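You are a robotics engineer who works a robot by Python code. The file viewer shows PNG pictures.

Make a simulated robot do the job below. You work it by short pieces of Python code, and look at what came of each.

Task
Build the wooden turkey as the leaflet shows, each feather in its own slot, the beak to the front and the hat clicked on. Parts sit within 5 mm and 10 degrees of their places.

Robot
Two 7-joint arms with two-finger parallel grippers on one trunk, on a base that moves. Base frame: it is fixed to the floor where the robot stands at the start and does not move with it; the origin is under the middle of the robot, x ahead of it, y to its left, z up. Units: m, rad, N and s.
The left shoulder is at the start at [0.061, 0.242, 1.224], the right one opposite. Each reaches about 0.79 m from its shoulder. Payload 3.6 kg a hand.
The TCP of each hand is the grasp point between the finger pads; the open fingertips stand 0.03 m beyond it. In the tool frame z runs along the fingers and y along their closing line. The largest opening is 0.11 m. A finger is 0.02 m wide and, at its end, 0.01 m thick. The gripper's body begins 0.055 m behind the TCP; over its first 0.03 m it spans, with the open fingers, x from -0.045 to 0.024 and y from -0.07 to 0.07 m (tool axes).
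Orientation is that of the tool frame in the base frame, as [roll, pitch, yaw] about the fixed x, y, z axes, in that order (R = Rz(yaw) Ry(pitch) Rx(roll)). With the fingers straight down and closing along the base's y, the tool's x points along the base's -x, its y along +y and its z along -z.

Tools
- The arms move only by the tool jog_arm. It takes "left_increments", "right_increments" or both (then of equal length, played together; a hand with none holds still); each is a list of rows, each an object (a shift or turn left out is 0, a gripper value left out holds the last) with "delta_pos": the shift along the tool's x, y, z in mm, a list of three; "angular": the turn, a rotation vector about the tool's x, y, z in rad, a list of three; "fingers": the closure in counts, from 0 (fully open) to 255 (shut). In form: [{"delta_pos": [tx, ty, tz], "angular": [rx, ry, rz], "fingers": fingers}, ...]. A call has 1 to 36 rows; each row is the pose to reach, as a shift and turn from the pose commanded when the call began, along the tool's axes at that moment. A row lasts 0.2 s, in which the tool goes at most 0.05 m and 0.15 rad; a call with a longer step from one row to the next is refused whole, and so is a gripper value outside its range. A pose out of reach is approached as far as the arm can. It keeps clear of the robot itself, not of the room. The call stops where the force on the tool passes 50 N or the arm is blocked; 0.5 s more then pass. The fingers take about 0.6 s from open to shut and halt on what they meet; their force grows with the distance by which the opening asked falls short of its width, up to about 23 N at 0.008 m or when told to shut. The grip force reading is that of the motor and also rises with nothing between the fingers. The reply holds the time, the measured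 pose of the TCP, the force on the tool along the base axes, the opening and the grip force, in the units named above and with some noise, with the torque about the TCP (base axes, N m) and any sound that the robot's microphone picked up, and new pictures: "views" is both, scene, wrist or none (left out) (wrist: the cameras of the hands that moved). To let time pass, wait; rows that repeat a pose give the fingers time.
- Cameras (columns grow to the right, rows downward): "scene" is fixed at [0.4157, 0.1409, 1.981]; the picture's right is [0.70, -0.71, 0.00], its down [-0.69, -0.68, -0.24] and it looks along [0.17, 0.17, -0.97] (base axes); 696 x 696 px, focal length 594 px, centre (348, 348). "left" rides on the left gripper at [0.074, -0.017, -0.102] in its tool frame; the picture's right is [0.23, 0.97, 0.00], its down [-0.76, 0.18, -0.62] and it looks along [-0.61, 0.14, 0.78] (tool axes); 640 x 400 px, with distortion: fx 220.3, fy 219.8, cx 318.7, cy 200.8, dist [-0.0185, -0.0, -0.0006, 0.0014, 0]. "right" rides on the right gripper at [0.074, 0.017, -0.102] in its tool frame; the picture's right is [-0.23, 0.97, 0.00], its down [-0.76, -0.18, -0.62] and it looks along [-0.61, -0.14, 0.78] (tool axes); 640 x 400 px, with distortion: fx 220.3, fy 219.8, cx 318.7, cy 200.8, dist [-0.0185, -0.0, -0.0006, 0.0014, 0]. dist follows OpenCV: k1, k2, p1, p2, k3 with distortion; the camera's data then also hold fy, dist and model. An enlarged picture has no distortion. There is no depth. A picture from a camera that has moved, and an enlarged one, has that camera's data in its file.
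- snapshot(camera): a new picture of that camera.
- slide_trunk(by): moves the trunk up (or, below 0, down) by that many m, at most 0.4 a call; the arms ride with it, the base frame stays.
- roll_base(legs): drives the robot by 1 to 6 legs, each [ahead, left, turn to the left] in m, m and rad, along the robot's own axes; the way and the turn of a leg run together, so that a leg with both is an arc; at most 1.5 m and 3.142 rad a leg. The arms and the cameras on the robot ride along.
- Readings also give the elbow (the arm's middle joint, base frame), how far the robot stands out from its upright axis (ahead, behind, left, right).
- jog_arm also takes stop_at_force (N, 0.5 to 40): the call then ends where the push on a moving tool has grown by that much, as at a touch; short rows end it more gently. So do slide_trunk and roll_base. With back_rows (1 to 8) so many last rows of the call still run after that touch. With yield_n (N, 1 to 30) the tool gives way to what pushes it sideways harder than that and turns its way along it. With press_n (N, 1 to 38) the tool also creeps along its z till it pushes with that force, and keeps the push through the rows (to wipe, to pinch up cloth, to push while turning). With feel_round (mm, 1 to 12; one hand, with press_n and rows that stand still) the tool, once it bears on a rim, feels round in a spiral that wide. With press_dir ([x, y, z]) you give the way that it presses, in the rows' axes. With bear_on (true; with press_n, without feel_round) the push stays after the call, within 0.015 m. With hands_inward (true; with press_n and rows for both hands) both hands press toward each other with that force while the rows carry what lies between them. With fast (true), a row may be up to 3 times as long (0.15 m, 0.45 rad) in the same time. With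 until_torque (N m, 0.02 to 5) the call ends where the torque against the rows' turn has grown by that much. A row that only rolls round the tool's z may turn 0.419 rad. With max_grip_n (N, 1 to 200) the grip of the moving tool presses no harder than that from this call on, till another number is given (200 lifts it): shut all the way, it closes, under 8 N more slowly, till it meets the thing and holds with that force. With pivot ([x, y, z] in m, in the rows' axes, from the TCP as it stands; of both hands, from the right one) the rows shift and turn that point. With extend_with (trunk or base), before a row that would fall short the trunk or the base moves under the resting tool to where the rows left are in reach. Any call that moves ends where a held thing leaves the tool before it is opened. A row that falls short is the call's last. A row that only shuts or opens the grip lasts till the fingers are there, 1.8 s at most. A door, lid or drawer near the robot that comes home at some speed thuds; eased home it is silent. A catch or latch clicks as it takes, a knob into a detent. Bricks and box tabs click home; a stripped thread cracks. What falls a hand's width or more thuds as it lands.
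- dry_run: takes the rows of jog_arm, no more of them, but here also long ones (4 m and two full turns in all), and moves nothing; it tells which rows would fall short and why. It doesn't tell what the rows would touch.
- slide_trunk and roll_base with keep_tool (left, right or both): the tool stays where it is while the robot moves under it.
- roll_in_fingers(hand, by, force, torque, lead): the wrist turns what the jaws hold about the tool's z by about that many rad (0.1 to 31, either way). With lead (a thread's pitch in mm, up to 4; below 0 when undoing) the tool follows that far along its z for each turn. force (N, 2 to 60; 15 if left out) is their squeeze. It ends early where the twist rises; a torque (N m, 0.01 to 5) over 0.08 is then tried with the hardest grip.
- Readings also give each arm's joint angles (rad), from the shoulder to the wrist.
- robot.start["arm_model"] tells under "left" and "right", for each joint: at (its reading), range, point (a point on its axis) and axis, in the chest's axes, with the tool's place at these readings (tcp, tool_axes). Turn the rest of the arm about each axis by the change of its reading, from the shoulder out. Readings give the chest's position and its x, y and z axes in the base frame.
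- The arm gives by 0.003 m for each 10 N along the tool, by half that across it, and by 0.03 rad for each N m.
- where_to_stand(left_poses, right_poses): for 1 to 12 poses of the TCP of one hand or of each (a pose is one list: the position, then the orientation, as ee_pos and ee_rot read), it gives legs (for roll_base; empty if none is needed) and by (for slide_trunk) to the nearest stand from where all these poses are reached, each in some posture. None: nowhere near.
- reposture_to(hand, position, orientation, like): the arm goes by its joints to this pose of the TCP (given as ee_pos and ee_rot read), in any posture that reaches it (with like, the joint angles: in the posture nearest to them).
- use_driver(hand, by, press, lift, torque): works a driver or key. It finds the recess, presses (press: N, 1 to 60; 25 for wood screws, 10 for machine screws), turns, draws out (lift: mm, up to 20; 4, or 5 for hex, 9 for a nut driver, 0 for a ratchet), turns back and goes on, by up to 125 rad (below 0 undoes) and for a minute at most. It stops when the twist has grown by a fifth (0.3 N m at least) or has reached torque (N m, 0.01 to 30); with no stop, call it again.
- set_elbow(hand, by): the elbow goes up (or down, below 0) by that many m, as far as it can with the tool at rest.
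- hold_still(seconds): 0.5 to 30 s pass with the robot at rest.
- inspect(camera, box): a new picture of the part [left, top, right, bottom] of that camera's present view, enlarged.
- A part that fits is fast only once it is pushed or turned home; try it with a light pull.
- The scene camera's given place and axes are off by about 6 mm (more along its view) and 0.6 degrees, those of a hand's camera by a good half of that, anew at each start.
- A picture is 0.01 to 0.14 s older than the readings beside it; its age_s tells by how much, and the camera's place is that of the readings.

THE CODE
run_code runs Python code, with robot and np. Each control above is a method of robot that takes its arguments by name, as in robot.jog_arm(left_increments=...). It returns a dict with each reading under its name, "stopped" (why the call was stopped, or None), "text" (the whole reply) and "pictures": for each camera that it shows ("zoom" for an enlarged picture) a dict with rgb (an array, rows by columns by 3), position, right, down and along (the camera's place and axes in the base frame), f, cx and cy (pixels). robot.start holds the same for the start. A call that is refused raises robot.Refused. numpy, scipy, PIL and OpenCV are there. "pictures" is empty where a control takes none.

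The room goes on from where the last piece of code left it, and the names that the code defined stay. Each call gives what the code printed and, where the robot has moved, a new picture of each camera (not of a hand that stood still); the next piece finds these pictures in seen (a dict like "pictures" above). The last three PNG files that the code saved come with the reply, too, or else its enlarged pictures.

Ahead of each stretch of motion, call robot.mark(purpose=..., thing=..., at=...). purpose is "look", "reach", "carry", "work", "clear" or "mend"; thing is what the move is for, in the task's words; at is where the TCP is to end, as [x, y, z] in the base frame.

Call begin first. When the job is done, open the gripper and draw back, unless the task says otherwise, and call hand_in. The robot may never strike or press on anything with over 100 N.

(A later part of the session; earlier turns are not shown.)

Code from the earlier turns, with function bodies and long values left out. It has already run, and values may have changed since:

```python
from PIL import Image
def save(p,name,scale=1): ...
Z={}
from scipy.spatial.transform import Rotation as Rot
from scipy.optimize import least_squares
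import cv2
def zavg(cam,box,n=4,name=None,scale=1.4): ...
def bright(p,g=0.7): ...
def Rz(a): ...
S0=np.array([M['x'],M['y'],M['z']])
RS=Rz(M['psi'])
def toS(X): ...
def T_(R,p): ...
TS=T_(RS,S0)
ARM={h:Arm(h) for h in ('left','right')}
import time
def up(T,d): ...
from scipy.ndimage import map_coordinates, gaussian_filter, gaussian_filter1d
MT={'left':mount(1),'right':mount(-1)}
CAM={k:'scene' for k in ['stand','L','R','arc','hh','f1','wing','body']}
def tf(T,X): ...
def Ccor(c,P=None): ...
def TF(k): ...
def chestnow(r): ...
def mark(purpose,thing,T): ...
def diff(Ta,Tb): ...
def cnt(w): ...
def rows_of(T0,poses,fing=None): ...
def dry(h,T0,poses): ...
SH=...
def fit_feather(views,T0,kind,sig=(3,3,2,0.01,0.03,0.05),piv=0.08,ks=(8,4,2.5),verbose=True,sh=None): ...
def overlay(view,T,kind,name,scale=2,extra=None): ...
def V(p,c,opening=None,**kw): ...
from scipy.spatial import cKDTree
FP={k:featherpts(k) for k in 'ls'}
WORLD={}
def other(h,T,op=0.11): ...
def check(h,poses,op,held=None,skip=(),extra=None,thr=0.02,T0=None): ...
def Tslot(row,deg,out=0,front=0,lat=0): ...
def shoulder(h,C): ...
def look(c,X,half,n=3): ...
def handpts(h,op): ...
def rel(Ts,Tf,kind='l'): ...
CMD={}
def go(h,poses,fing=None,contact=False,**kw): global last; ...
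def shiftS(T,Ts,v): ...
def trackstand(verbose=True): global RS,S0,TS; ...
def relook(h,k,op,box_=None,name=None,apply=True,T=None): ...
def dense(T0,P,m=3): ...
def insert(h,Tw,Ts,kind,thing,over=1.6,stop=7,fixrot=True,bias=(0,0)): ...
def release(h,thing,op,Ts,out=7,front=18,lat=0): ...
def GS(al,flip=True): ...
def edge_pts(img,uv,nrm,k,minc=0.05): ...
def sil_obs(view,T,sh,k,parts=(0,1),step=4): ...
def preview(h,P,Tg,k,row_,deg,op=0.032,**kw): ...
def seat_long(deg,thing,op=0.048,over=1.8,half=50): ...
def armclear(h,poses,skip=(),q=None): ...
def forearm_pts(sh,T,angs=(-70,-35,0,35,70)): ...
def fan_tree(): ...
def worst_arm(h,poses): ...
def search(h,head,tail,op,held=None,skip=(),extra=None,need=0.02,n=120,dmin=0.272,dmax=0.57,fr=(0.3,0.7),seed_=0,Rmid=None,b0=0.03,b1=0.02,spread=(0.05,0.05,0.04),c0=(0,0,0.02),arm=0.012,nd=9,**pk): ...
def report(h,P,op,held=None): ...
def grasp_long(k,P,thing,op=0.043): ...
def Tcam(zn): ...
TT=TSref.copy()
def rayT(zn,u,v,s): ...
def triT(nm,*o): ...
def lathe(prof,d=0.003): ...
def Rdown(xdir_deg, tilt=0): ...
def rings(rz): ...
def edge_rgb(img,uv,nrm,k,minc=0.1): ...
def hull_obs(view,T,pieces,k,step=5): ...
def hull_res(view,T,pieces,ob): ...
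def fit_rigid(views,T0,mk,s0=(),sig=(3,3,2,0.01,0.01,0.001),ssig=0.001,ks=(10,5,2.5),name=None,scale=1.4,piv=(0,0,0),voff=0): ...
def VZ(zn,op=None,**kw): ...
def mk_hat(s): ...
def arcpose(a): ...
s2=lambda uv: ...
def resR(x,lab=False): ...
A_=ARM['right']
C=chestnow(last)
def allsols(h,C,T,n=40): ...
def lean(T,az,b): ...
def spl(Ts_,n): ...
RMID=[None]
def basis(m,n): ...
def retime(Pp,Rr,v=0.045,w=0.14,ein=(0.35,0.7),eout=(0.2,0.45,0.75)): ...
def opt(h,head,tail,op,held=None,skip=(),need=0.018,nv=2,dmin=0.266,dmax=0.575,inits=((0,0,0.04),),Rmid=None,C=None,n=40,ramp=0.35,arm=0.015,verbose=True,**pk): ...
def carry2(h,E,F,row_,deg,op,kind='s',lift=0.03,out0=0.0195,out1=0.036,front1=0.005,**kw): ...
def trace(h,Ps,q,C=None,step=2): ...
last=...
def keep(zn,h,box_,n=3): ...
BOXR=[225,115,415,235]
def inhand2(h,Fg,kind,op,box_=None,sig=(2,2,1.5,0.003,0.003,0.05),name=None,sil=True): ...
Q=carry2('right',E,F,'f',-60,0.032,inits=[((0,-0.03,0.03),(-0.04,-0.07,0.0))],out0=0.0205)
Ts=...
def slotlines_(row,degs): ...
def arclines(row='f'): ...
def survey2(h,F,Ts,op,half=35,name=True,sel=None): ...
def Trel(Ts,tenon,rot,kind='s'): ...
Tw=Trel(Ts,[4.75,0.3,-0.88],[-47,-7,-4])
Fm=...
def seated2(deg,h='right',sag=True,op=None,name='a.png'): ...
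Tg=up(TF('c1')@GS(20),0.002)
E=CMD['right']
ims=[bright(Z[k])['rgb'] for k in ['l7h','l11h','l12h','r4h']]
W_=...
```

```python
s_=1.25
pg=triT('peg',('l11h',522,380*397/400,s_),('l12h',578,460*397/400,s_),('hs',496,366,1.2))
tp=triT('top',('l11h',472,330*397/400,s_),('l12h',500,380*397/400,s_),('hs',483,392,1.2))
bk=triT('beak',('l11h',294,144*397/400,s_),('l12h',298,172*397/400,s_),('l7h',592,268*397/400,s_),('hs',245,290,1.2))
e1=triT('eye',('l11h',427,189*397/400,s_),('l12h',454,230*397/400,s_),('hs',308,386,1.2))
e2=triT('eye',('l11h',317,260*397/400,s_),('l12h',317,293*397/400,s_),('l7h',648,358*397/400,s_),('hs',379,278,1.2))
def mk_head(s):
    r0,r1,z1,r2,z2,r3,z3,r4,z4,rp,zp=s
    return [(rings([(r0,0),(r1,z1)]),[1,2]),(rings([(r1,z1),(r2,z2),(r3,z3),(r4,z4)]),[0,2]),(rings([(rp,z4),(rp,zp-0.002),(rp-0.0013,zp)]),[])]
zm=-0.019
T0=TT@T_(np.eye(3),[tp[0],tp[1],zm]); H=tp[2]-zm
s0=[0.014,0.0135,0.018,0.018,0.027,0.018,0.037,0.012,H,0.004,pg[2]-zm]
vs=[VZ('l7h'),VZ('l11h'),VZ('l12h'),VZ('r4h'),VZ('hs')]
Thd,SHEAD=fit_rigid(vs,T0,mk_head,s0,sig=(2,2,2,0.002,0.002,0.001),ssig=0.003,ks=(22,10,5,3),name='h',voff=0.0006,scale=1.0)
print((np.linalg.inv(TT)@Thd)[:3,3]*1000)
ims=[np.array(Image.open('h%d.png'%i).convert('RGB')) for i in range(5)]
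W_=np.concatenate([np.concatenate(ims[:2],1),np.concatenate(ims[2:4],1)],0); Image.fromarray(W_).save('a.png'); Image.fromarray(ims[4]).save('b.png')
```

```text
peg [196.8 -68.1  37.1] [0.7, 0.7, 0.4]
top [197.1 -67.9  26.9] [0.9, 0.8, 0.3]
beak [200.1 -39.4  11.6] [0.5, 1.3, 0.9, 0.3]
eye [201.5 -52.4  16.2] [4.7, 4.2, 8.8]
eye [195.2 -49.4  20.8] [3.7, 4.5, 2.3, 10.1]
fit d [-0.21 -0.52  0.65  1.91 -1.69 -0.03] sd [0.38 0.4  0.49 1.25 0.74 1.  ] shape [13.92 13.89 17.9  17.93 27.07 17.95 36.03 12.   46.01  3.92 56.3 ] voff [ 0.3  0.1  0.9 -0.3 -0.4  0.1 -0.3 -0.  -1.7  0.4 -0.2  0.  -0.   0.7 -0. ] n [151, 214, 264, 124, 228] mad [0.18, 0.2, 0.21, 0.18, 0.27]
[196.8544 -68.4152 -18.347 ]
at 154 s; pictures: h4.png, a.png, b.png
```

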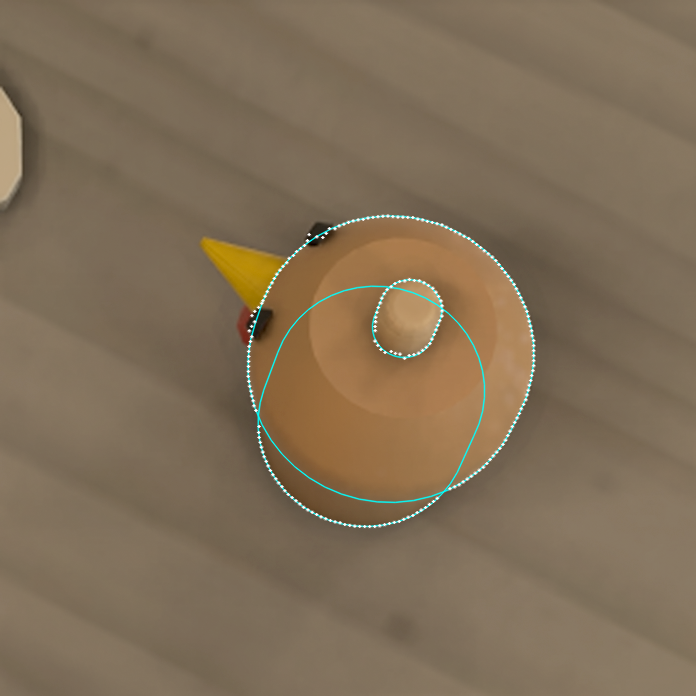

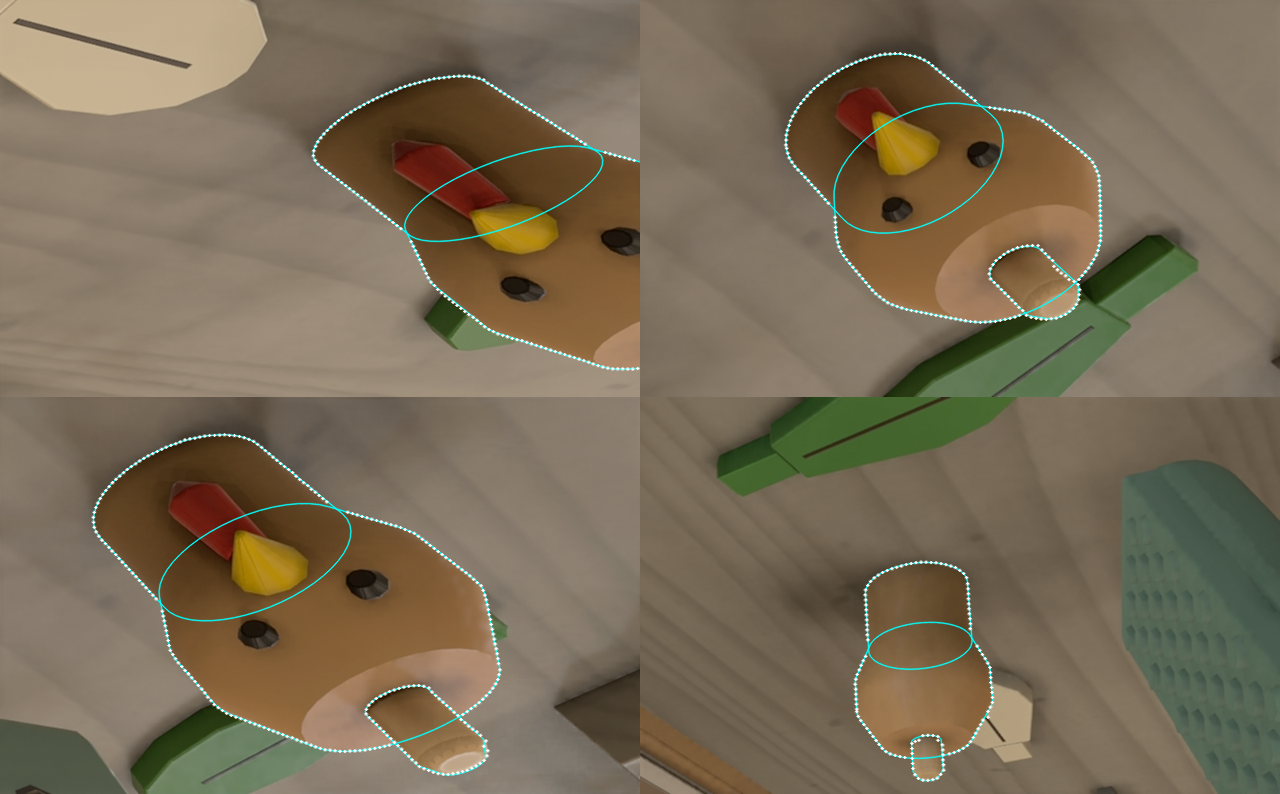

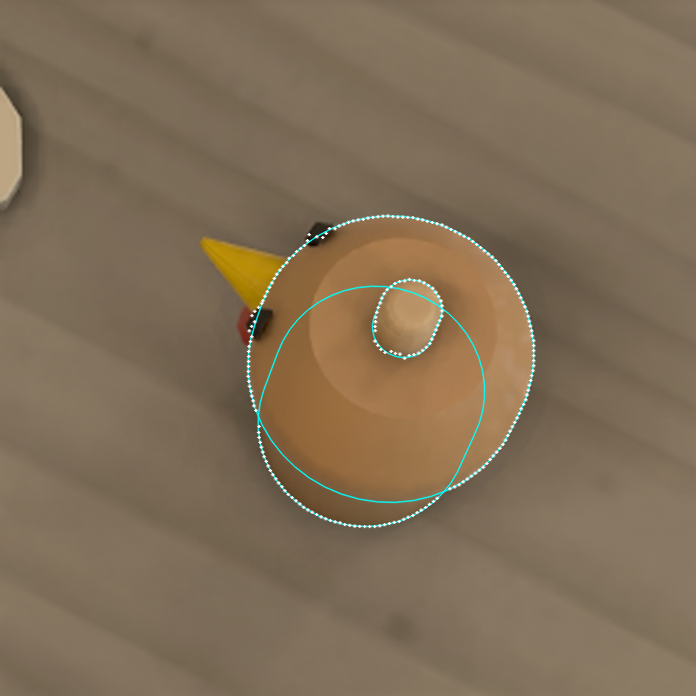

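```python
MATZ=-0.0183
bd=np.arctan2(bk[1]-(-0.0682),bk[0]-0.1969); print(np.degrees(bd))
Thd=TT@T_(Rz(bd),[0.1969,-0.0682,-0.0183])
HEADP=np.r_[lathe([(0,0),(.014,0),(.014,.018),(.018,.027),(.018,.036),(.012,.046),(.004,.046),(.004,.0563),(0,.0563)],0.0025),[[x,y,z] for x,rr_ in((.019,.004),(.022,.003),(.026,.0015),(.029,0)) for y,z in((rr_,.03),(-rr_,.03),(0,.03+rr_),(0,.03-rr_))],[[.02,y,z] for y in(-.003,.003) for z in np.arange(.012,.028,.003)]]
WORLD['head']=tf(Thd,HEADP)
def fan_tree(): return cKDTree(np.concatenate([WORLD[k][::4] for k in WORLD if k.startswith('in') or k in('arcb','post','bodyon')]))
Tf=up(TF('c1'),0.0015); Tg=Tf@GS(20); E=CMD['right']
check('right',[Tg],0.043,skip=['c1'],thr=0.03); print(worst_arm('right',[Tg]))
t0=time.time()
P=opt('right',[E,shiftS(E,Tslot('f',-60),[10,0,12])],[up(Tg,0.05),up(Tg,0.003)],0.043,skip=['c1'],inits=[((-0.03,-0.09,0.05),(0,-0.13,0.06)),((-0.05,0,0.14),(0,0,0.15))]); print(time.time()-t0)
qe=trace('right',P,last['right_joint angles']); check('right',dense(E,P,2),0.043,skip=['c1'],thr=0.015); print((worst_arm('right',P)*1000).round(0)); dry('right',E,P)
```

```text
83.57848881746025
clear(1 rows) 0:fing-table 0
[-0.0177]
opt 28.5 rows 16.0 L 0.457 turn 1.98 wrist 0.265..0.571 short 0.0008 arm -0.016
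opt 27.0 rows 14.3 L 0.510 turn 1.71 wrist 0.266..0.571 short 0.0003 arm -0.016
38.18080997467041
worst margin 0.05 joint 6 rows 16
   [-0.028 -0.073  0.072] [ 0.93  0.73 -1.76  2.35  0.18 -2.35  0.49] 0.285
   [-0.019 -0.038  0.128] [ 0.86  0.6  -1.35  2.43  0.56 -2.47  0.41] 0.266
   [0.    0.006 0.188] [ 0.8   0.26 -0.86  2.32  0.94 -2.73  0.36] 0.293
   [0.043 0.031 0.224] [ 0.82 -0.09 -0.46  2.1   0.99 -2.81  0.16] 0.351
   [0.114 0.023 0.197] [ 0.91 -0.02 -0.26  1.82  1.12 -2.65  0.09] 0.414
   [0.157 0.017 0.142] [ 0.96  0.06 -0.19  1.53  1.19 -2.45  0.03] 0.473
   [0.191 0.012 0.073] [ 1.02  0.11 -0.15  1.13  1.2  -2.18 -0.14] 0.538
   [0.203 0.011 0.022] [ 1.06  0.12 -0.17  0.87  1.15 -1.96 -0.3 ] 0.568
   [0.204 0.011 0.014] [ 1.06  0.13 -0.18  0.85  1.14 -1.93 -0.33] 0.571
clear(32 rows) 0:fing-inf-60 14 | 8:fing-in0 14 | 12:fing-in0 11 | 13:fing-in0 13 | 14:fing-in18 12 | 15:fing-in0 15 | 29:fing-table 12 | 30:fing-table 8 | 31:fing-table 3
[167. 158. 139. 126. 121. 101.  86.  81.  73.  49.  29.  15.  -2.  -9. -12. -16.]
dry 16 every row is in reach
at 154 s; pictures: scene
```

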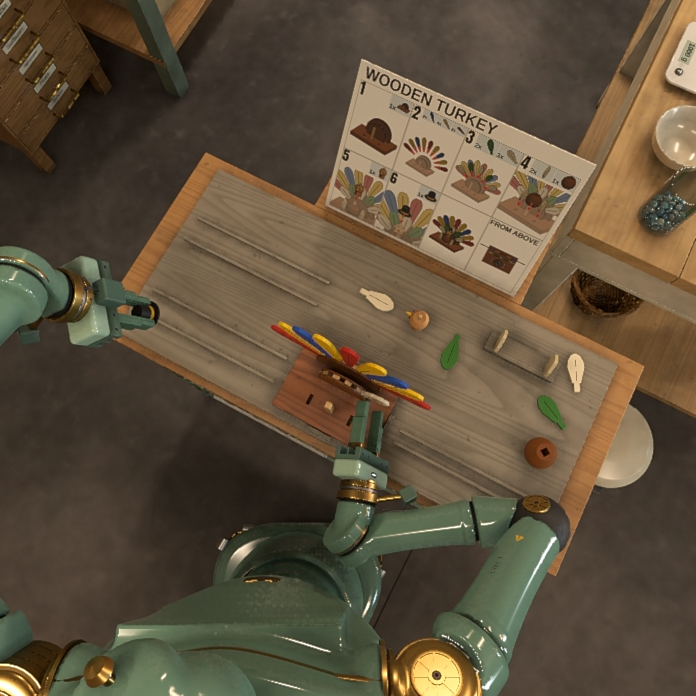

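```python
def simq(h,C,Ps,q,k=0.0,qr=None,sub=2,W=None):
    a=ARM[h]; Ci=np.linalg.inv(C); q=np.array(q,float); out=[]; mid=(a.lo+a.hi)/2; qr=mid if qr is None else qr; W=np.ones(7) if W is None else W
    for T in Ps:
        Tt=Ci@T
        for it in range(4):
            Tc,J,_=a.fk(q,True); e=np.r_[Tt[:3,3]-Tc[:3,3],cv2.Rodrigues(Tt[:3,:3]@Tc[:3,:3].T)[0].ravel()]
            Jp=(J*W).T@np.linalg.inv((J*W)@J.T+1e-6*np.eye(6)); dq=Jp@e
            if it==0: dq+=(np.eye(7)-Jp@J)@(k*(qr-q))
            q=q+dq
        out.append(q.copy())
    return out
qa=np.array([1.012,1.342,-1.169,1.641,1.902,-1.19,-0.171]); qb=np.array([1.011,0.798,-1.812,2.342,0.204,-2.293,0.531])
Dq=dense(Q[0],Q[1:],2)
for k,qr,nm in [(0,None,'none'),(0.05,None,'mid'),(0.3,None,'mid'),(0.05,A_.q0,'start'),(0.02,A_.q0,'start')]:
    print(k,nm,simq('right',C,Dq,qa,k,qr)[-1].round(2))
print(qb)
r_=robot.dry_run(right_increments=rows_of(E,P)); print({k:v for k,v in r_.items() if k!='pictures'})
for nm,q in (('pick',qa),('slot',qb)): print(nm,toS(tf(C,A_.fk(q)[1][3])[0]).round(3))
def fa_clear(h,C,q):
    ps=tf(C,ARM[h].fk(q)[1]); pts=np.r_[ps[3]+np.linspace(0,1,16)[:,None]*(ps[5]-ps[3]),ps[1]+np.linspace(0,1,16)[:,None]*(ps[3]-ps[1]),ps[4][None]]; return fan_tree().query(pts)[0].min()
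qs=simq('right',C,dense(E,P,2),last['right_joint angles']); print(np.round([fa_clear('right',C,q) for q in qs[1::2]],3)); print(np.round(qs[1::4],2))
```

```text
0 none [ 1.01  0.8  -1.81  2.34  0.21 -2.29  0.53]
0.05 mid [ 0.38  0.75 -1.12  2.34 -0.26 -1.81 -0.1 ]
0.3 mid [-0.01  0.49 -0.67  2.34 -0.51 -1.37 -0.57]
0.05 start [ 0.45  0.77 -1.19  2.34 -0.22 -1.86 -0.04]
0.02 start [ 0.79  0.82 -1.57  2.34  0.02 -2.13  0.29]
[ 1.011  0.798 -1.812  2.342  0.204 -2.293  0.531]
{'stopped': None, 'text': 'every row is in reach', 'every row is in reach': ''}
pick [-0.087 -0.52   0.265]
slot [-0.044 -0.39   0.163]
[0.201 0.193 0.179 0.162 0.153 0.149 0.138 0.11  0.096 0.085 0.076 0.069 0.063 0.056 0.052 0.049]
[[ 0.94  0.73 -1.76  2.35  0.2  -2.36  0.51]
 [ 0.89  0.6  -1.37  2.42  0.59 -2.49  0.45]
 [ 0.83  0.28 -0.89  2.32  1.   -2.76  0.42]
 [ 0.88  0.01 -0.53  2.09  1.21 -2.92  0.39]
 [ 0.97  0.14 -0.41  1.82  1.28 -2.59  0.25]
 [ 0.99  0.17 -0.32  1.53  1.29 -2.37  0.1 ]
 [ 1.04  0.16 -0.25  1.13  1.27 -2.13 -0.11]
 [ 1.07  0.15 -0.25  0.87  1.21 -1.94 -0.29]]
at 154 s; pictures: scene
```

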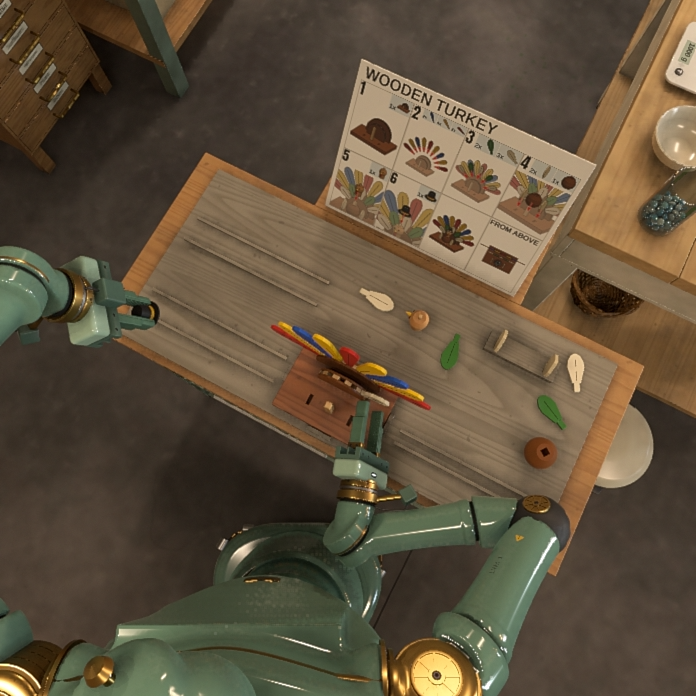

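```python
def simq(h,C,Ps,q,mar=0.03):
    a=ARM[h]; Ci=np.linalg.inv(C); q=np.array(q,float); out=[]; errs=[]
    for T in Ps:
        Tt=Ci@T
        for it in range(5):
            Tc,J,_=a.fk(q,True); e=np.r_[Tt[:3,3]-Tc[:3,3],cv2.Rodrigues(Tt[:3,:3]@Tc[:3,:3].T)[0].ravel()]; W=np.ones(7)
            for _ in range(3):
                dq=(J*W).T@np.linalg.solve((J*W)@J.T+1e-5*np.eye(6),e); bad=((q+dq>a.hi-mar)&(q>=a.hi-mar-1e-9)|(q+dq<a.lo+mar)&(q<=a.lo+mar+1e-9))&(W>0)
                if not bad.any(): break
                W[bad]=0
            q=np.clip(q+dq*min(1,0.3/max(np.abs(dq).max(),1e-9)),a.lo+mar,a.hi-mar)
        out.append(q.copy()); errs.append(np.linalg.norm(e))
    return out,np.array(errs)
def trace(h,E,Ps,q,C=None,step=3):
    C=chestnow(last) if C is None else C; qs,er=simq(h,C,dense(E,Ps,2),q); qs=qs[1::2]; a=ARM[h]
    m=np.array([np.minimum(q-a.lo,a.hi-q) for q in qs]); fc=np.array([fa_clear(h,C,q) for q in qs])
    print('rows',len(Ps),'err %.4f'%er.max(),'margin',m.min(0).round(2),'arm axis to fan %.3f'%fc.min(),'max step %.2f'%np.abs(np.diff(np.r_[[q],qs],axis=0)).max())
    if step:
        for i in sorted(set(list(range(0,len(Ps),step))+[len(Ps)-1])): print('  ',toS(Ps[i][:3,3]).round(3),qs[i].round(2),'elbow',toS(tf(C,a.fk(qs[i])[1][3])[0]).round(2),'fan %.3f'%fc[i])
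    return qs[-1]
C=chestnow(last)
P=opt('right',[E,shiftS(E,Tslot('f',-60),[10,0,12])],[up(Tg,0.05),up(Tg,0.003)],0.043,skip=['c1'],inits=[((-0.03,-0.09,0.05),(0,-0.13,0.06))],arm=None)
qe=trace('right',E,P,last['right_joint angles']); check('right',dense(E,P,2),0.043,skip=['c1'],thr=0.015)
F=np.linalg.inv(GS(20))
Q=carry2('right',Tg,F,'f',60,0.032,skip=['c1'],inits=[((0,-0.05,0.16),(-0.07,-0.03,0.14))],arm=None)
trace('right',Tg,Q+[Tslot('f',60,0)@GS(20)],qe); check('right',dense(Tg,Q,2),0.032,held=tf(F,FP['s']),skip=['c1'],thr=0.015,extra=other('left',CMD['left']))
dry('right',E,P[1::2]+[P[-1]]+Q[1::2]+[Q[-1],Tslot('f',60,-0.002)@GS(20),Tslot('f',60,0.007,0.018)@GS(20)])
```

```text
opt 28.5 rows 16.0 L 0.457 turn 1.98 wrist 0.265..0.571 short 0.0008 arm 0.000
rows 18 err 0.0000 margin [1.49 0.1  0.8  0.09 2.13 0.03 2.48] arm axis to fan 0.030 max step 0.25
   [-0.03  -0.083  0.065] [ 0.91  0.74 -1.77  2.34  0.18 -2.4   0.52] elbow [-0.06 -0.38  0.14] fan 0.207
   [-0.023 -0.113  0.098] [ 0.53  0.58 -1.17  2.42  0.52 -2.83  0.49] elbow [-0.12 -0.37  0.07] fan 0.218
   [ 0.019 -0.149  0.13 ] [ 0.35  0.16 -0.46  2.42  0.52 -2.83 -0.03] elbow [-0.2  -0.28  0.02] fan 0.198
   [ 0.087 -0.165  0.141] [ 0.61 -0.22  0.16  2.21  0.64 -2.83 -0.46] elbow [-0.18 -0.16  0.06] fan 0.150
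   [ 0.154 -0.09   0.107] [ 0.91 -0.29  0.42  1.67  0.69 -2.71 -0.39] elbow [-0.13 -0.12  0.12] fan 0.085
   [0.2   0.002 0.041] [ 1.06 -0.11  0.32  0.99  0.73 -2.17 -0.42] elbow [-0.08 -0.15  0.16] fan 0.040
   [0.204 0.011 0.014] [ 1.07 -0.07  0.28  0.85  0.72 -2.01 -0.49] elbow [-0.07 -0.15  0.16] fan 0.030
clear(36 rows) 11:fing-in-54 14 | 12:fing-in-54 11 | 33:fing-table 12 | 34:fing-table 8 | 35:fing-table 3
opt 37.8 rows 21.7 L 0.530 turn 2.85 wrist 0.483..0.571 short 0.0016 arm 0.000
rows 25 err 0.1256 margin [1.12 0.03 0.25 0.53 0.27 0.03 2.23] arm axis to fan 0.035 max step 1.43
   [0.202 0.01  0.026] [ 1.08 -0.09  0.3   0.89  0.72 -2.08 -0.47] elbow [-0.07 -0.15  0.16] fan 0.035
   [ 0.173 -0.005  0.139] [ 1.2  -0.27  0.44  1.17  0.79 -2.76 -0.36] elbow [-0.09 -0.1   0.2 ] fan 0.074
   [ 0.126 -0.009  0.225] [ 1.41 -0.37  0.53  1.05  0.49 -2.83 -0.7 ] elbow [-0.09 -0.07  0.26] fan 0.132
   [0.056 0.021 0.236] [ 1.46 -0.37  0.18  0.77  0.67 -2.83 -0.74] elbow [-0.09 -0.06  0.28] fan 0.145
   [0.008 0.052 0.207] [ 1.75 -0.01 -1.61  1.07  2.58 -2.81 -0.09] elbow [-0.04 -0.12  0.34] fan 0.171
   [-0.009  0.072  0.169] [ 1.83 -0.03 -1.8   1.44  2.58 -2.83 -0.01] elbow [-0.05 -0.12  0.35] fan 0.189
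   [-0.011  0.086  0.125] [ 1.77 -0.19 -2.03  1.39  2.4  -2.83 -0.21] elbow [-0.07 -0.08  0.33] fan 0.176
   [-0.009  0.092  0.082] [ 1.66 -0.28 -2.23  1.35  2.18 -2.83 -0.39] elbow [-0.09 -0.06  0.29] fan 0.168
   [-0.006  0.07   0.058] [ 1.63 -0.26 -2.32  1.42  2.13 -2.81 -0.37] elbow [-0.09 -0.07  0.28] fan 0.157
clear(48 rows) 0:fing-table 8,held-table 7 | 1:held-table 14 | 43:held-arcf 14 | 44:held-arcf 11 | 45:held-arcf 9 | 46:held-arcf 6 | 47:held-arcf 3
dry 25 right hand would fall short: row 13, 14, 15, 16, 17, 18, 19, 20, 21, 22, 23 (row 13: joint 2, 6 at its end (1 is at the shoulder); short by 0.032 m and 0.122 rad; another posture of the arm reaches the last pose; with extend_with the robot looks for a place from which the rows are in reach)
at 154 s; pictures: scene
```

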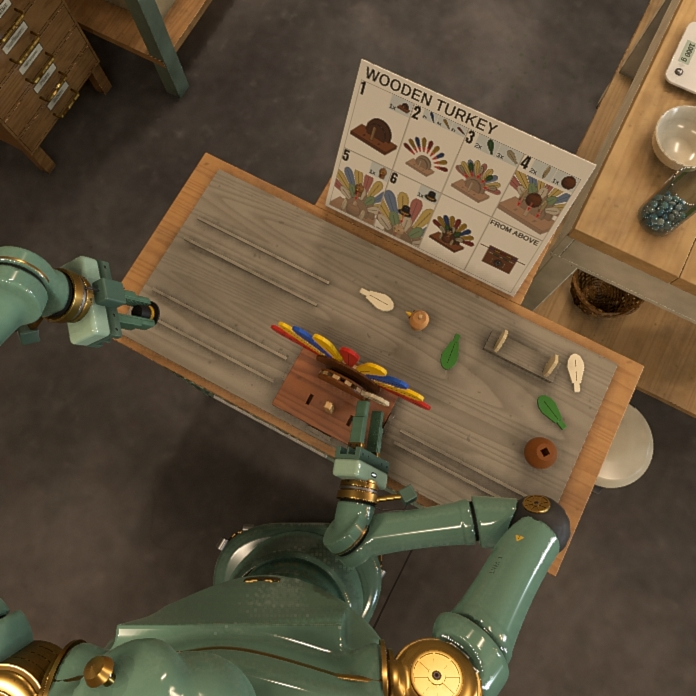

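```python
def fkb(a,q):
    """batched: q (B,7) -> R,p,J,points"""
    B_=len(q); R=np.tile(np.eye(3),(B_,1,1)); t=np.zeros((B_,3)); ps=[]; ax=[]
    for i in range(7):
        ps.append(R@a.P[i]+t); ax.append(R@a.A[i]); d=(q[:,i]-a.q0[i])[:,None,None]; Ri=np.eye(3)+np.sin(d)*a.K[i]+(1-np.cos(d))*a.K2[i]
        t=t+np.einsum('bij,bj->bi',R,a.P[i]-Ri@a.P[i]); R=R@Ri
    p=R@a.T0[:3,3]+t; ps=np.stack(ps,1); ax=np.stack(ax,1)
    return R@a.T0[:3,:3],p,np.concatenate([np.cross(ax,p[:,None]-ps),ax],2).transpose(0,2,1),ps
def simb(a,Pp,Rr,q):
    """Pp (B,n,3), Rr (B,n,3,3) in the chest frame"""
    q=np.tile(q,(len(Pp),1)).astype(float); Qs=[]; PS=[]
    for i in range(Pp.shape[1]):
        for it in range(2):
            R,p,J,ps=fkb(a,q); D=Rr[:,i]@R.transpose(0,2,1); e=np.c_[Pp[:,i]-p,0.5*np.c_[D[:,2,1]-D[:,1,2],D[:,0,2]-D[:,2,0],D[:,1,0]-D[:,0,1]]]
            dq=(J.transpose(0,2,1)@np.linalg.solve(J@J.transpose(0,2,1)+2e-5*np.eye(6),e[...,None]))[...,0]; q=q+dq*np.minimum(1,0.4/np.maximum(np.abs(dq).max(1),1e-9))[:,None]
        Qs.append(q); PS.append(ps)
    return np.stack(Qs,1),np.stack(PS,1)
from scipy.ndimage import distance_transform_edt
def field(pts,d=0.003):
    lo=np.array([-0.2,-0.5,-0.03]); n=np.ceil((np.array([0.42,0.5,0.42])-lo)/d).astype(int); g=np.ones(n,bool); ix=np.round(((pts-S0)@RS-lo)/d).astype(int); ix=ix[((ix>=0)&(ix<n)).all(1)]; g[tuple(ix.T)]=False
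    D=(distance_transform_edt(g)*d).astype(np.float32)
    return lambda X:map_coordinates(D,(((X.reshape(-1,3)-S0)@RS-lo)/d).T,order=1,mode='nearest').reshape(X.shape[:-1])
def opt2(h,head,tail,op,q,held=None,skip=(),need=0.018,nv=2,dmax=0.58,inits=((0,0,0.04),),Rmid=None,C=None,n=44,ramp=0.35,arm=0.07,after=(),qend=None,jm=(0.2,0.15,0.15,0.07,0.2,0.15,0.08),nfev=40,**pk):
    C=chestnow(last) if C is None else C; sh=shoulder(h,C); oh='right' if h=='left' else 'left'; a=ARM[h]; jm=np.array(jm)
    fld=field(np.concatenate([WORLD[k] for k in WORLD if k not in skip]+[other(oh,CMD[oh],0.04)]))
    Hp=np.concatenate(list(handpts(h,op).values())+([held] if held is not None else [])); Hp=Hp[np.unique(np.round(Hp/0.007).astype(int),axis=0,return_index=True)[1]]
    RMID[0]=Rmid; V0,Rm=spl(head+tail,0); RMID[0]=None; nh=len(head); m=len(V0)+nv; Bn=basis(m,n); na=len(after)
    lin=np.array([V0[nh-1]+(V0[nh]-V0[nh-1])*(i+1)/(nv+1) for i in range(nv)]).reshape(nv,6)
    def path(x,B_):
        Y_=np.array([B_@np.r_[V0[:nh],lin+xi.reshape(nv,6)*[1,1,1,4,4,4],V0[nh:]] for xi in x]); return Y_[...,:3],Rm@Rot.from_rotvec(Y_[...,3:].reshape(-1,3)).as_matrix().reshape(Y_.shape[:2]+(3,3))
    def tab(X):
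        Xs=(X-S0)@RS; return np.hypot(np.maximum(0,-0.12-Xs[...,0]),np.maximum(0,Xs[...,2]-MATZ))
    def resb(x,info=False):
        Pp,Rr=path(x,Bn); dp=np.linalg.norm(np.diff(Pp,axis=1),axis=2); dr=np.arccos(np.clip((np.einsum('bnij,bnij->bn',Rr[:,:-1],Rr[:,1:])-1)/2,-1,1))
        X=Hp@Rr.transpose(0,1,3,2)+Pp[:,:,None,:]; cl=np.minimum(fld(X),tab(X)).min(2)
        s=np.c_[np.zeros(len(x)),np.cumsum(dp+0.05*dr,1)]; lim=np.minimum(need,np.minimum(cl[:,:1]+ramp*s,cl[:,-1:]+ramp*(s[:,-1:]-s)))
        if na: Pp=np.concatenate([Pp,np.tile([T[:3,3] for T in after],(len(x),1,1))],1); Rr=np.concatenate([Rr,np.tile([T[:3,:3] for T in after],(len(x),1,1,1))],1)
        dw=np.linalg.norm(Pp-0.19*Rr[...,2]-sh,axis=2)
        Qs,PS=simb(a,(Pp-C[:3,3])@C[:3,:3],C[:3,:3].T@Rr,q); PS=PS@C[:3,:3].T+C[:3,3]
        al=np.linspace(0,1,10)[:,None]; FA=np.concatenate([PS[:,:,3,None]+al*(PS[:,:,5,None]-PS[:,:,3,None]),PS[:,:,1,None]+al[5:]*(PS[:,:,3,None]-PS[:,:,1,None])],2); ac=np.minimum(fld(FA),tab(FA)-0.01).min(2)
        mg=np.minimum(Qs-a.lo,a.hi-Qs); dq=np.linalg.norm(np.diff(Qs[:,:n],axis=1),axis=2); t=((dp/0.045)**4+(dr/0.14)**4+(dq/0.35)**4+1e-12)**0.25
        if info: return 'rows %.1f L %.3f turn %.2f wrist %.3f..%.3f short %.4f arm %.3f margins %s qend %s'%(t.sum(),dp.sum(),dr.sum(),dw.min(),dw.max(),np.maximum(0,lim-cl).max(),ac.min(),mg[0].min(0).round(2),Qs[0,-1].round(2))
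        return np.concatenate([np.sqrt(t+0.5*dp/0.045+0.3*dr/0.14+0.3*dq/0.25),250*np.maximum(0,lim-cl),200*np.maximum(0,dw-np.maximum(dmax,np.maximum(dw[:,:1],dw[:,-1:]))),60*np.maximum(0,arm-ac),(12*np.maximum(0,np.minimum(jm,mg[:,:1])-mg)*[1,1,1,3,1,1,1]).reshape(len(x),-1),2*x]+([qend(Qs[:,-1])] if qend else []),1)
    best=None; I=np.eye(6*nv)*0.002
    def jac(x): r_=resb(np.r_[x+I,x-I]); return ((r_[:len(x)]-r_[len(x):])/0.004).T
    for i0 in inits:
        i0=np.array(i0,float); i0=i0.reshape(-1,i0.shape[-1]); x=np.zeros((nv,6)); x[:,:3]=i0[:,:3]@RS.T
        if i0.shape[1]==6: x[:,3:]=i0[:,3:]@RS.T@Rm/4
        x=x.ravel()
        if nv: x=least_squares(lambda x:resb(x[None])[0],x,x_scale=0.02,max_nfev=nfev,jac=jac,ftol=5e-4).x
        c=(resb(x[None])**2).sum(); print('opt %.1f'%c,resb(x[None],True))
        if best is None or c<best[0]: best=(c,x)
    Pp,Rr=path(best[1][None],basis(m,300)); return retime(Pp[0],Rot.from_matrix(Rr[0]),**pk)
def carry3(h,E,q,F,deg,op=0.032,lift=0.03,out0=0.0205,out1=0.036,front1=0.005,**kw):
    Fi=np.linalg.inv(F); return opt2(h,[E,up(E,lift)],[Tslot('f',deg,out1,front1)@Fi,Tslot('f',deg,out0)@Fi],op,q,held=tf(F,FP['s']),after=[Tslot('f',deg,-0.002)@Fi,Tslot('f',deg,0.007,0.018)@Fi],**kw)
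t0=time.time(); qnow=np.array(last['right_joint angles'])
P=opt2('right',[E,shiftS(E,Tslot('f',-60),[10,0,12])],[up(Tg,0.05),up(Tg,0.003)],0.043,qnow,skip=['c1'],inits=[((-0.03,-0.19,-0.02),(0,-0.2,0.02)),((-0.05,0,0.14),(0,0,0.15)),((-0.03,-0.09,0.05),(0,-0.13,0.06))]); print(time.time()-t0)
qe=trace('right',E,P,qnow); check('right',dense(E,P,2),0.043,skip=['c1'],thr=0.015)
```

```text
opt 30.8 rows 16.1 L 0.530 turn 1.80 wrist 0.260..0.571 short 0.0008 arm 0.095 margins [1.61 0.83 0.74 0.07 1.02 0.47 2.29] qend [ 1.32  0.43 -1.21  0.85  1.84 -1.46 -0.29]
opt 29.8 rows 15.7 L 0.512 turn 1.73 wrist 0.260..0.571 short 0.0006 arm 0.068 margins [1.83 0.69 0.74 0.07 1.32 0.43 2.48] qend [ 1.13  0.29 -0.62  0.85  1.46 -1.75 -0.26]
opt 31.4 rows 16.4 L 0.523 turn 1.86 wrist 0.259..0.571 short 0.0011 arm 0.081 margins [1.76 0.76 0.74 0.06 1.2  0.36 2.24] qend [ 1.2   0.36 -0.86  0.85  1.62 -1.63 -0.26]
80.85448384284973
rows 16 err 0.0000 margin [1.83 0.69 0.78 0.07 1.32 0.43 2.5 ] arm axis to fan 0.068 max step 0.30
   [-0.031 -0.073  0.072] [ 0.95  0.73 -1.78  2.36  0.18 -2.36  0.5 ] elbow [-0.05 -0.38  0.14] fan 0.202
   [-0.007 -0.015  0.173] [ 1.01  0.58 -1.21  2.45  0.85 -2.43  0.38] elbow [-0.03 -0.32  0.15] fan 0.165
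   [ 0.063 -0.029  0.233] [ 1.14  0.65 -0.78  2.24  1.47 -2.3   0.28] elbow [-0.01 -0.34  0.2 ] fan 0.192
   [ 0.126 -0.016  0.17 ] [ 1.09  0.57 -0.69  1.83  1.54 -2.12  0.17] elbow [-0.02 -0.32  0.18] fan 0.148
   [0.186 0.005 0.073] [ 1.1   0.39 -0.63  1.2   1.52 -1.92 -0.06] elbow [-0.02 -0.26  0.18] fan 0.091
   [0.204 0.011 0.014] [ 1.13  0.29 -0.61  0.85  1.46 -1.75 -0.26] elbow [-0.03 -0.23  0.18] fan 0.068
clear(32 rows) 0:fing-inf-60 15 | 29:fing-table 12 | 30:fing-table 8 | 31:fing-table 3
at 154 s; pictures: none, as the robot has not moved
```

```python
t0=time.time(); F=np.linalg.inv(GS(20))
Q=carry3('right',Tg,qe,F,60,skip=['c1'],inits=[((0,-0.05,0.16),(-0.07,-0.03,0.14)),((0,-0.12,0.14),(-0.07,-0.12,0.12))],arm=0.066); print(time.time()-t0)
trace('right',Tg,Q+[Tslot('f',60,0)@GS(20)],qe); check('right',dense(Tg,Q,2),0.032,held=tf(F,FP['s']),skip=['c1'],thr=0.015,extra=other('left',CMD['left']))
dry('right',E,P[1::2]+[P[-1]]+Q[1::2]+[Q[-1],Tslot('f',60,-0.002)@GS(20),Tslot('f',60,0.007,0.018)@GS(20)])
```

```text
opt 49.5 rows 26.9 L 0.502 turn 3.54 wrist 0.441..0.571 short 0.0003 arm 0.067 margins [1.11 0.06 0.19 0.81 0.6  0.12 1.53] qend [ 1.69 -0.34 -2.38  1.43  2.17 -2.71 -0.4 ]
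opt 51.6 rows 27.9 L 0.520 turn 3.62 wrist 0.423..0.571 short 0.0008 arm 0.067 margins [0.96 0.06 0.19 0.73 0.38 0.12 1.53] qend [ 1.68 -0.34 -2.38  1.43  2.17 -2.71 -0.39]
38.17417860031128
rows 29 err 0.0000 margin [1.11 0.1  0.21 0.82 0.6  0.12 1.53] arm axis to fan 0.071 max step 0.28
   [0.203 0.011 0.023] [ 1.14  0.29 -0.62  0.87  1.47 -1.79 -0.26] elbow [-0.03 -0.23  0.18] fan 0.071
   [0.195 0.017 0.063] [ 1.22  0.28 -0.69  0.95  1.49 -1.98 -0.39] elbow [-0.02 -0.22  0.2 ] fan 0.084
   [0.187 0.023 0.096] [ 1.26  0.27 -0.77  1.06  1.5  -2.12 -0.59] elbow [-0.02 -0.22  0.21] fan 0.089
   [0.178 0.03  0.124] [ 1.28  0.28 -0.83  1.19  1.48 -2.21 -0.84] elbow [-0.01 -0.22  0.22] fan 0.097
   [0.166 0.037 0.153] [ 1.3   0.31 -0.87  1.35  1.47 -2.25 -1.11] elbow [-0.01 -0.22  0.22] fan 0.108
   [0.144 0.044 0.184] [ 1.32  0.33 -0.91  1.5   1.5  -2.32 -1.38] elbow [-0.01 -0.23  0.23] fan 0.123
   [0.094 0.052 0.221] [ 1.44  0.32 -1.04  1.65  1.77 -2.58 -1.4 ] elbow [-0.   -0.22  0.26] fan 0.148
   [0.007 0.068 0.214] [ 1.84  0.14 -1.66  1.7   2.27 -2.72 -0.93] elbow [-0.02 -0.16  0.37] fan 0.209
   [-0.008  0.09   0.12 ] [ 1.77 -0.17 -2.1   1.53  2.13 -2.73 -0.6 ] elbow [-0.07 -0.08  0.33] fan 0.173
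   [-0.006  0.087  0.069] [ 1.65 -0.3  -2.31  1.36  2.09 -2.74 -0.48] elbow [-0.1  -0.06  0.29] fan 0.167
   [-0.006  0.07   0.058] [ 1.66 -0.28 -2.35  1.42  2.1  -2.72 -0.43] elbow [-0.09 -0.06  0.29] fan 0.161
clear(56 rows) 0:fing-table 7,held-table 5 | 1:fing-table 13,held-table 11 | 53:held-arcf 12 | 54:held-arcf 8 | 55:held-arcf 4
dry 26 every row is in reach
at 154 s; pictures: scene
```

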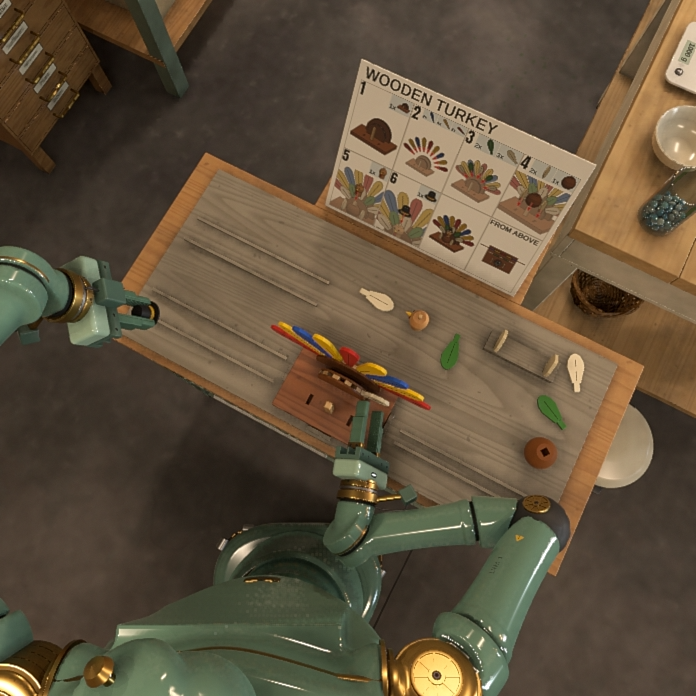

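```python
Q1=Q
def via_init(head,tail,vias,Rmid=None):
    RMID[0]=Rmid; V0,Rm=spl(head+tail,0); RMID[0]=None; nh=len(head); nv=len(vias); out=[]
    for i,T in enumerate(vias):
        lin=V0[nh-1]+(V0[nh]-V0[nh-1])*(i+1)/(nv+1); v=np.r_[T[:3,3],cv2.Rodrigues(Rm.T@T[:3,:3])[0].ravel()]-lin; out.append(np.r_[RS.T@v[:3],RS.T@Rm@v[3:]])
    return out
def atp(T,X): T=T.copy(); T[:3,3]=tf(TS,X)[0]; return T
Fi=np.linalg.inv(F); hd_=[Tg,up(Tg,0.03)]; tl_=[Tslot('f',60,0.036,0.005)@Fi,Tslot('f',60,0.0205)@Fi]
ini=via_init(hd_,tl_,[atp(P[7],[0.13,-0.03,0.24]),atp(Tslot('f',0)@GS(30),[-0.03,0.0,0.22])])
Q=carry3('right',Tg,qe,F,60,skip=['c1'],inits=[ini],arm=0.066,qend=lambda q:2*np.maximum(0,-1.15-q[:,2:3]),nfev=60)
trace('right',Tg,Q+[Tslot('f',60,0)@GS(20)],qe); check('right',dense(Tg,Q,2),0.032,held=tf(F,FP['s']),skip=['c1'],thr=0.015,extra=other('left',CMD['left']))
dry('right',E,P[1::2]+[P[-1]]+Q[1::2]+[Q[-1],Tslot('f',60,-0.002)@GS(20),Tslot('f',60,0.007,0.018)@GS(20)])
```

```text
opt 54.1 rows 26.2 L 0.504 turn 3.51 wrist 0.449..0.571 short 0.0002 arm 0.067 margins [1.22 0.06 0.19 0.81 0.69 0.12 1.68] qend [ 1.68 -0.34 -2.37  1.43  2.17 -2.72 -0.39]
rows 29 err 0.0000 margin [1.22 0.1  0.21 0.84 0.77 0.12 1.68] arm axis to fan 0.070 max step 0.17
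   [0.203 0.012 0.024] [ 1.14  0.29 -0.62  0.88  1.47 -1.79 -0.26] elbow [-0.03 -0.23  0.18] fan 0.070
   [0.197 0.023 0.058] [ 1.18  0.29 -0.7   1.01  1.42 -1.89 -0.39] elbow [-0.02 -0.23  0.19] fan 0.076
   [0.191 0.036 0.082] [ 1.19  0.31 -0.79  1.17  1.34 -1.92 -0.61] elbow [-0.02 -0.23  0.19] fan 0.075
   [0.181 0.049 0.106] [ 1.2   0.34 -0.86  1.33  1.25 -1.89 -0.88] elbow [-0.02 -0.24  0.19] fan 0.077
   [0.16  0.063 0.138] [ 1.23  0.36 -0.93  1.48  1.24 -1.92 -1.14] elbow [-0.01 -0.24  0.2 ] fan 0.093
   [0.117 0.079 0.184] [ 1.33  0.34 -0.99  1.6   1.4  -2.11 -1.32] elbow [-0.01 -0.23  0.23] fan 0.122
   [0.049 0.096 0.236] [ 1.56  0.24 -1.16  1.63  1.85 -2.5  -1.21] elbow [-0.01 -0.19  0.29] fan 0.165
   [0.004 0.103 0.204] [ 1.73  0.09 -1.57  1.66  2.02 -2.67 -0.94] elbow [-0.03 -0.15  0.33] fan 0.185
   [-0.006  0.1    0.115] [ 1.73 -0.17 -2.07  1.5   2.05 -2.72 -0.6 ] elbow [-0.07 -0.08  0.32] fan 0.167
   [-0.006  0.087  0.069] [ 1.65 -0.3  -2.31  1.36  2.08 -2.74 -0.48] elbow [-0.1  -0.06  0.29] fan 0.167
   [-0.006  0.07   0.058] [ 1.66 -0.28 -2.35  1.42  2.1  -2.72 -0.43] elbow [-0.09 -0.06  0.29] fan 0.161
clear(56 rows) 0:fing-table 7,held-table 6 | 1:fing-table 13,held-table 12 | 53:held-arcf 12 | 54:held-arcf 8 | 55:held-arcf 4
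dry 26 every row is in reach
at 154 s; pictures: scene
```

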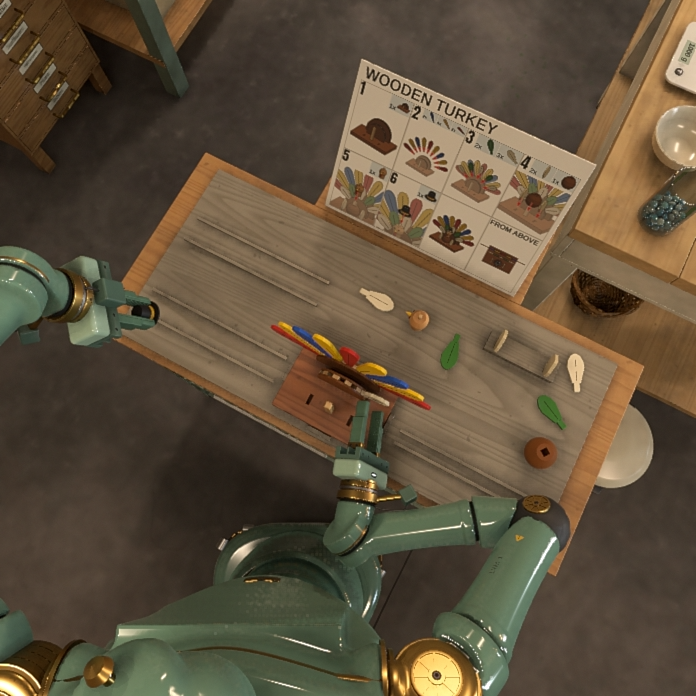

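```python
Q2=Q
ini=via_init(hd_,tl_,[atp(P[7],[0.11,-0.04,0.24]),atp(Tslot('f',-35)@GS(5),[-0.02,-0.05,0.22]),atp(Tslot('f',10)@GS(5),[-0.05,0.03,0.13])])
Q=carry3('right',Tg,qe,F,60,skip=['c1'],nv=3,inits=[ini],arm=0.066,qend=lambda q:6*np.maximum(0,-1.15-q[:,2:3]),nfev=60,n=50)
trace('right',Tg,Q+[Tslot('f',60,0)@GS(20)],qe); check('right',dense(Tg,Q,2),0.032,held=tf(F,FP['s']),skip=['c1'],thr=0.015,extra=other('left',CMD['left']))
dry('right',E,P[1::2]+[P[-1]]+Q[1::2]+[Q[-1],Tslot('f',60,-0.002)@GS(20),Tslot('f',60,0.007,0.018)@GS(20)]); Q3=Q
```

```text
opt 102.3 rows 25.9 L 0.510 turn 3.49 wrist 0.450..0.571 short 0.0007 arm 0.067 margins [1.18 0.06 0.19 0.81 0.69 0.11 1.79] qend [ 1.68 -0.34 -2.37  1.43  2.18 -2.72 -0.39]
rows 29 err 0.0000 margin [1.18 0.11 0.22 0.85 0.75 0.11 1.79] arm axis to fan 0.071 max step 0.19
   [0.203 0.012 0.025] [ 1.14  0.3  -0.62  0.89  1.47 -1.79 -0.25] elbow [-0.03 -0.23  0.18] fan 0.071
   [0.196 0.028 0.074] [ 1.17  0.32 -0.69  1.09  1.43 -1.88 -0.36] elbow [-0.02 -0.24  0.19] fan 0.082
   [0.187 0.046 0.111] [ 1.18  0.34 -0.75  1.28  1.34 -1.87 -0.58] elbow [-0.02 -0.24  0.19] fan 0.089
   [0.169 0.062 0.146] [ 1.21  0.35 -0.81  1.42  1.3  -1.9  -0.84] elbow [-0.02 -0.24  0.2 ] fan 0.101
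   [0.14  0.076 0.181] [ 1.28  0.34 -0.88  1.52  1.37 -2.02 -1.06] elbow [-0.01 -0.23  0.22] fan 0.116
   [0.101 0.087 0.213] [ 1.39  0.3  -0.97  1.58  1.55 -2.24 -1.19] elbow [-0.01 -0.22  0.25] fan 0.135
   [0.052 0.097 0.234] [ 1.53  0.23 -1.14  1.63  1.8  -2.51 -1.19] elbow [-0.01 -0.19  0.28] fan 0.159
   [-0.003  0.1    0.198] [ 1.77  0.07 -1.63  1.64  2.1  -2.67 -0.82] elbow [-0.03 -0.14  0.34] fan 0.190
   [-0.011  0.1    0.115] [ 1.74 -0.19 -2.09  1.48  2.1  -2.73 -0.57] elbow [-0.07 -0.08  0.32] fan 0.172
   [-0.006  0.087  0.069] [ 1.65 -0.29 -2.31  1.36  2.09 -2.75 -0.47] elbow [-0.1  -0.06  0.29] fan 0.167
   [-0.006  0.07   0.058] [ 1.65 -0.28 -2.35  1.42  2.1  -2.73 -0.42] elbow [-0.09 -0.06  0.29] fan 0.160
clear(56 rows) 0:fing-table 8,held-table 7 | 1:fing-table 15,held-table 14 | 53:held-arcf 12 | 54:held-arcf 8 | 55:held-arcf 4
dry 26 every row is in reach
at 154 s; pictures: scene
```

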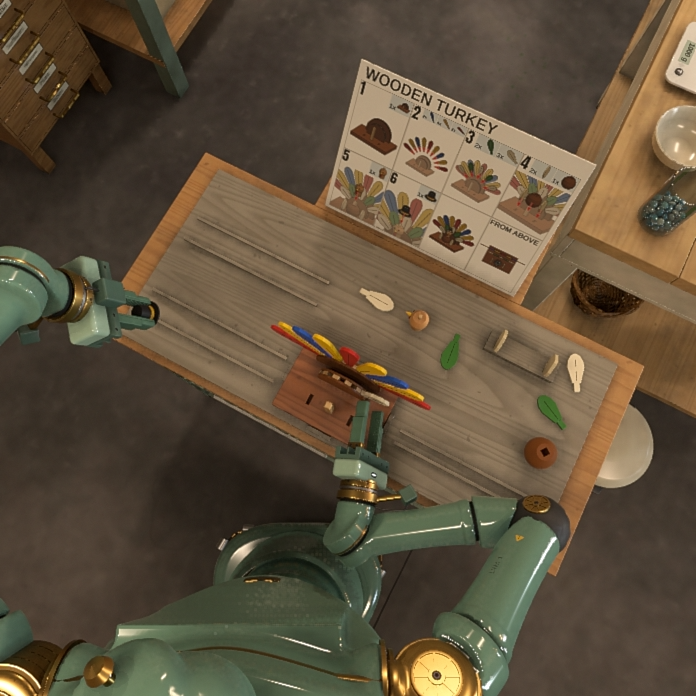

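```python
Q=Q3
if dry('right',E,P):
    mark('reach','cream feather',Tg); r=go('right',P,{0:cnt(0.043)}); print('predicted',qe.round(2))
    Tf=relook('right','c1',0.043,box_=BOXR,name='a.png',T=Tf); print((np.linalg.inv(TT)@Tf)[:3,3]*1000,'to grasp',diff(CMD['right'],Tf@GS(20)))
```

```text
dry 16 every row is in reach
t 157.7 stop None pos [0.7131, 0.3432, 0.9246] F [0.5, 0.5, -0.3] Tq [-0.04, 0.03, 0.01] open 0.0427 grip 0.0 q [1.134, 0.3, -0.641, 0.864, 1.477, -1.751, -0.246]
    ["right joints allow a turn about the tool's z of: [3.316, -2.618]"]
   F tool [-0.2 -0.6  0.4]
   reading - estimate: ee [ 0.6  0.1 -0.3  1.3  4.4  1.7] cam [ 0.4 -0.4  0.3  0.9  2.6  3.9] fk [-0.5  0.3 -0.5 -1.1  4.9  2.8]
predicted [ 1.13  0.29 -0.61  0.85  1.46 -1.75 -0.26]
fit d(mm,mrad) [-0.17  0.34  1.6   0.01  0.27  4.6 ] sd [0.39 0.07 0.37 2.   1.98 1.15] n [3] mad [0.19]
[206.4379  43.7409 -13.7924] to grasp [ 0.1 -0.2  1.3 -1.7 -0.9 -4.9]
at 158 s; pictures: scene, right, a.png
```

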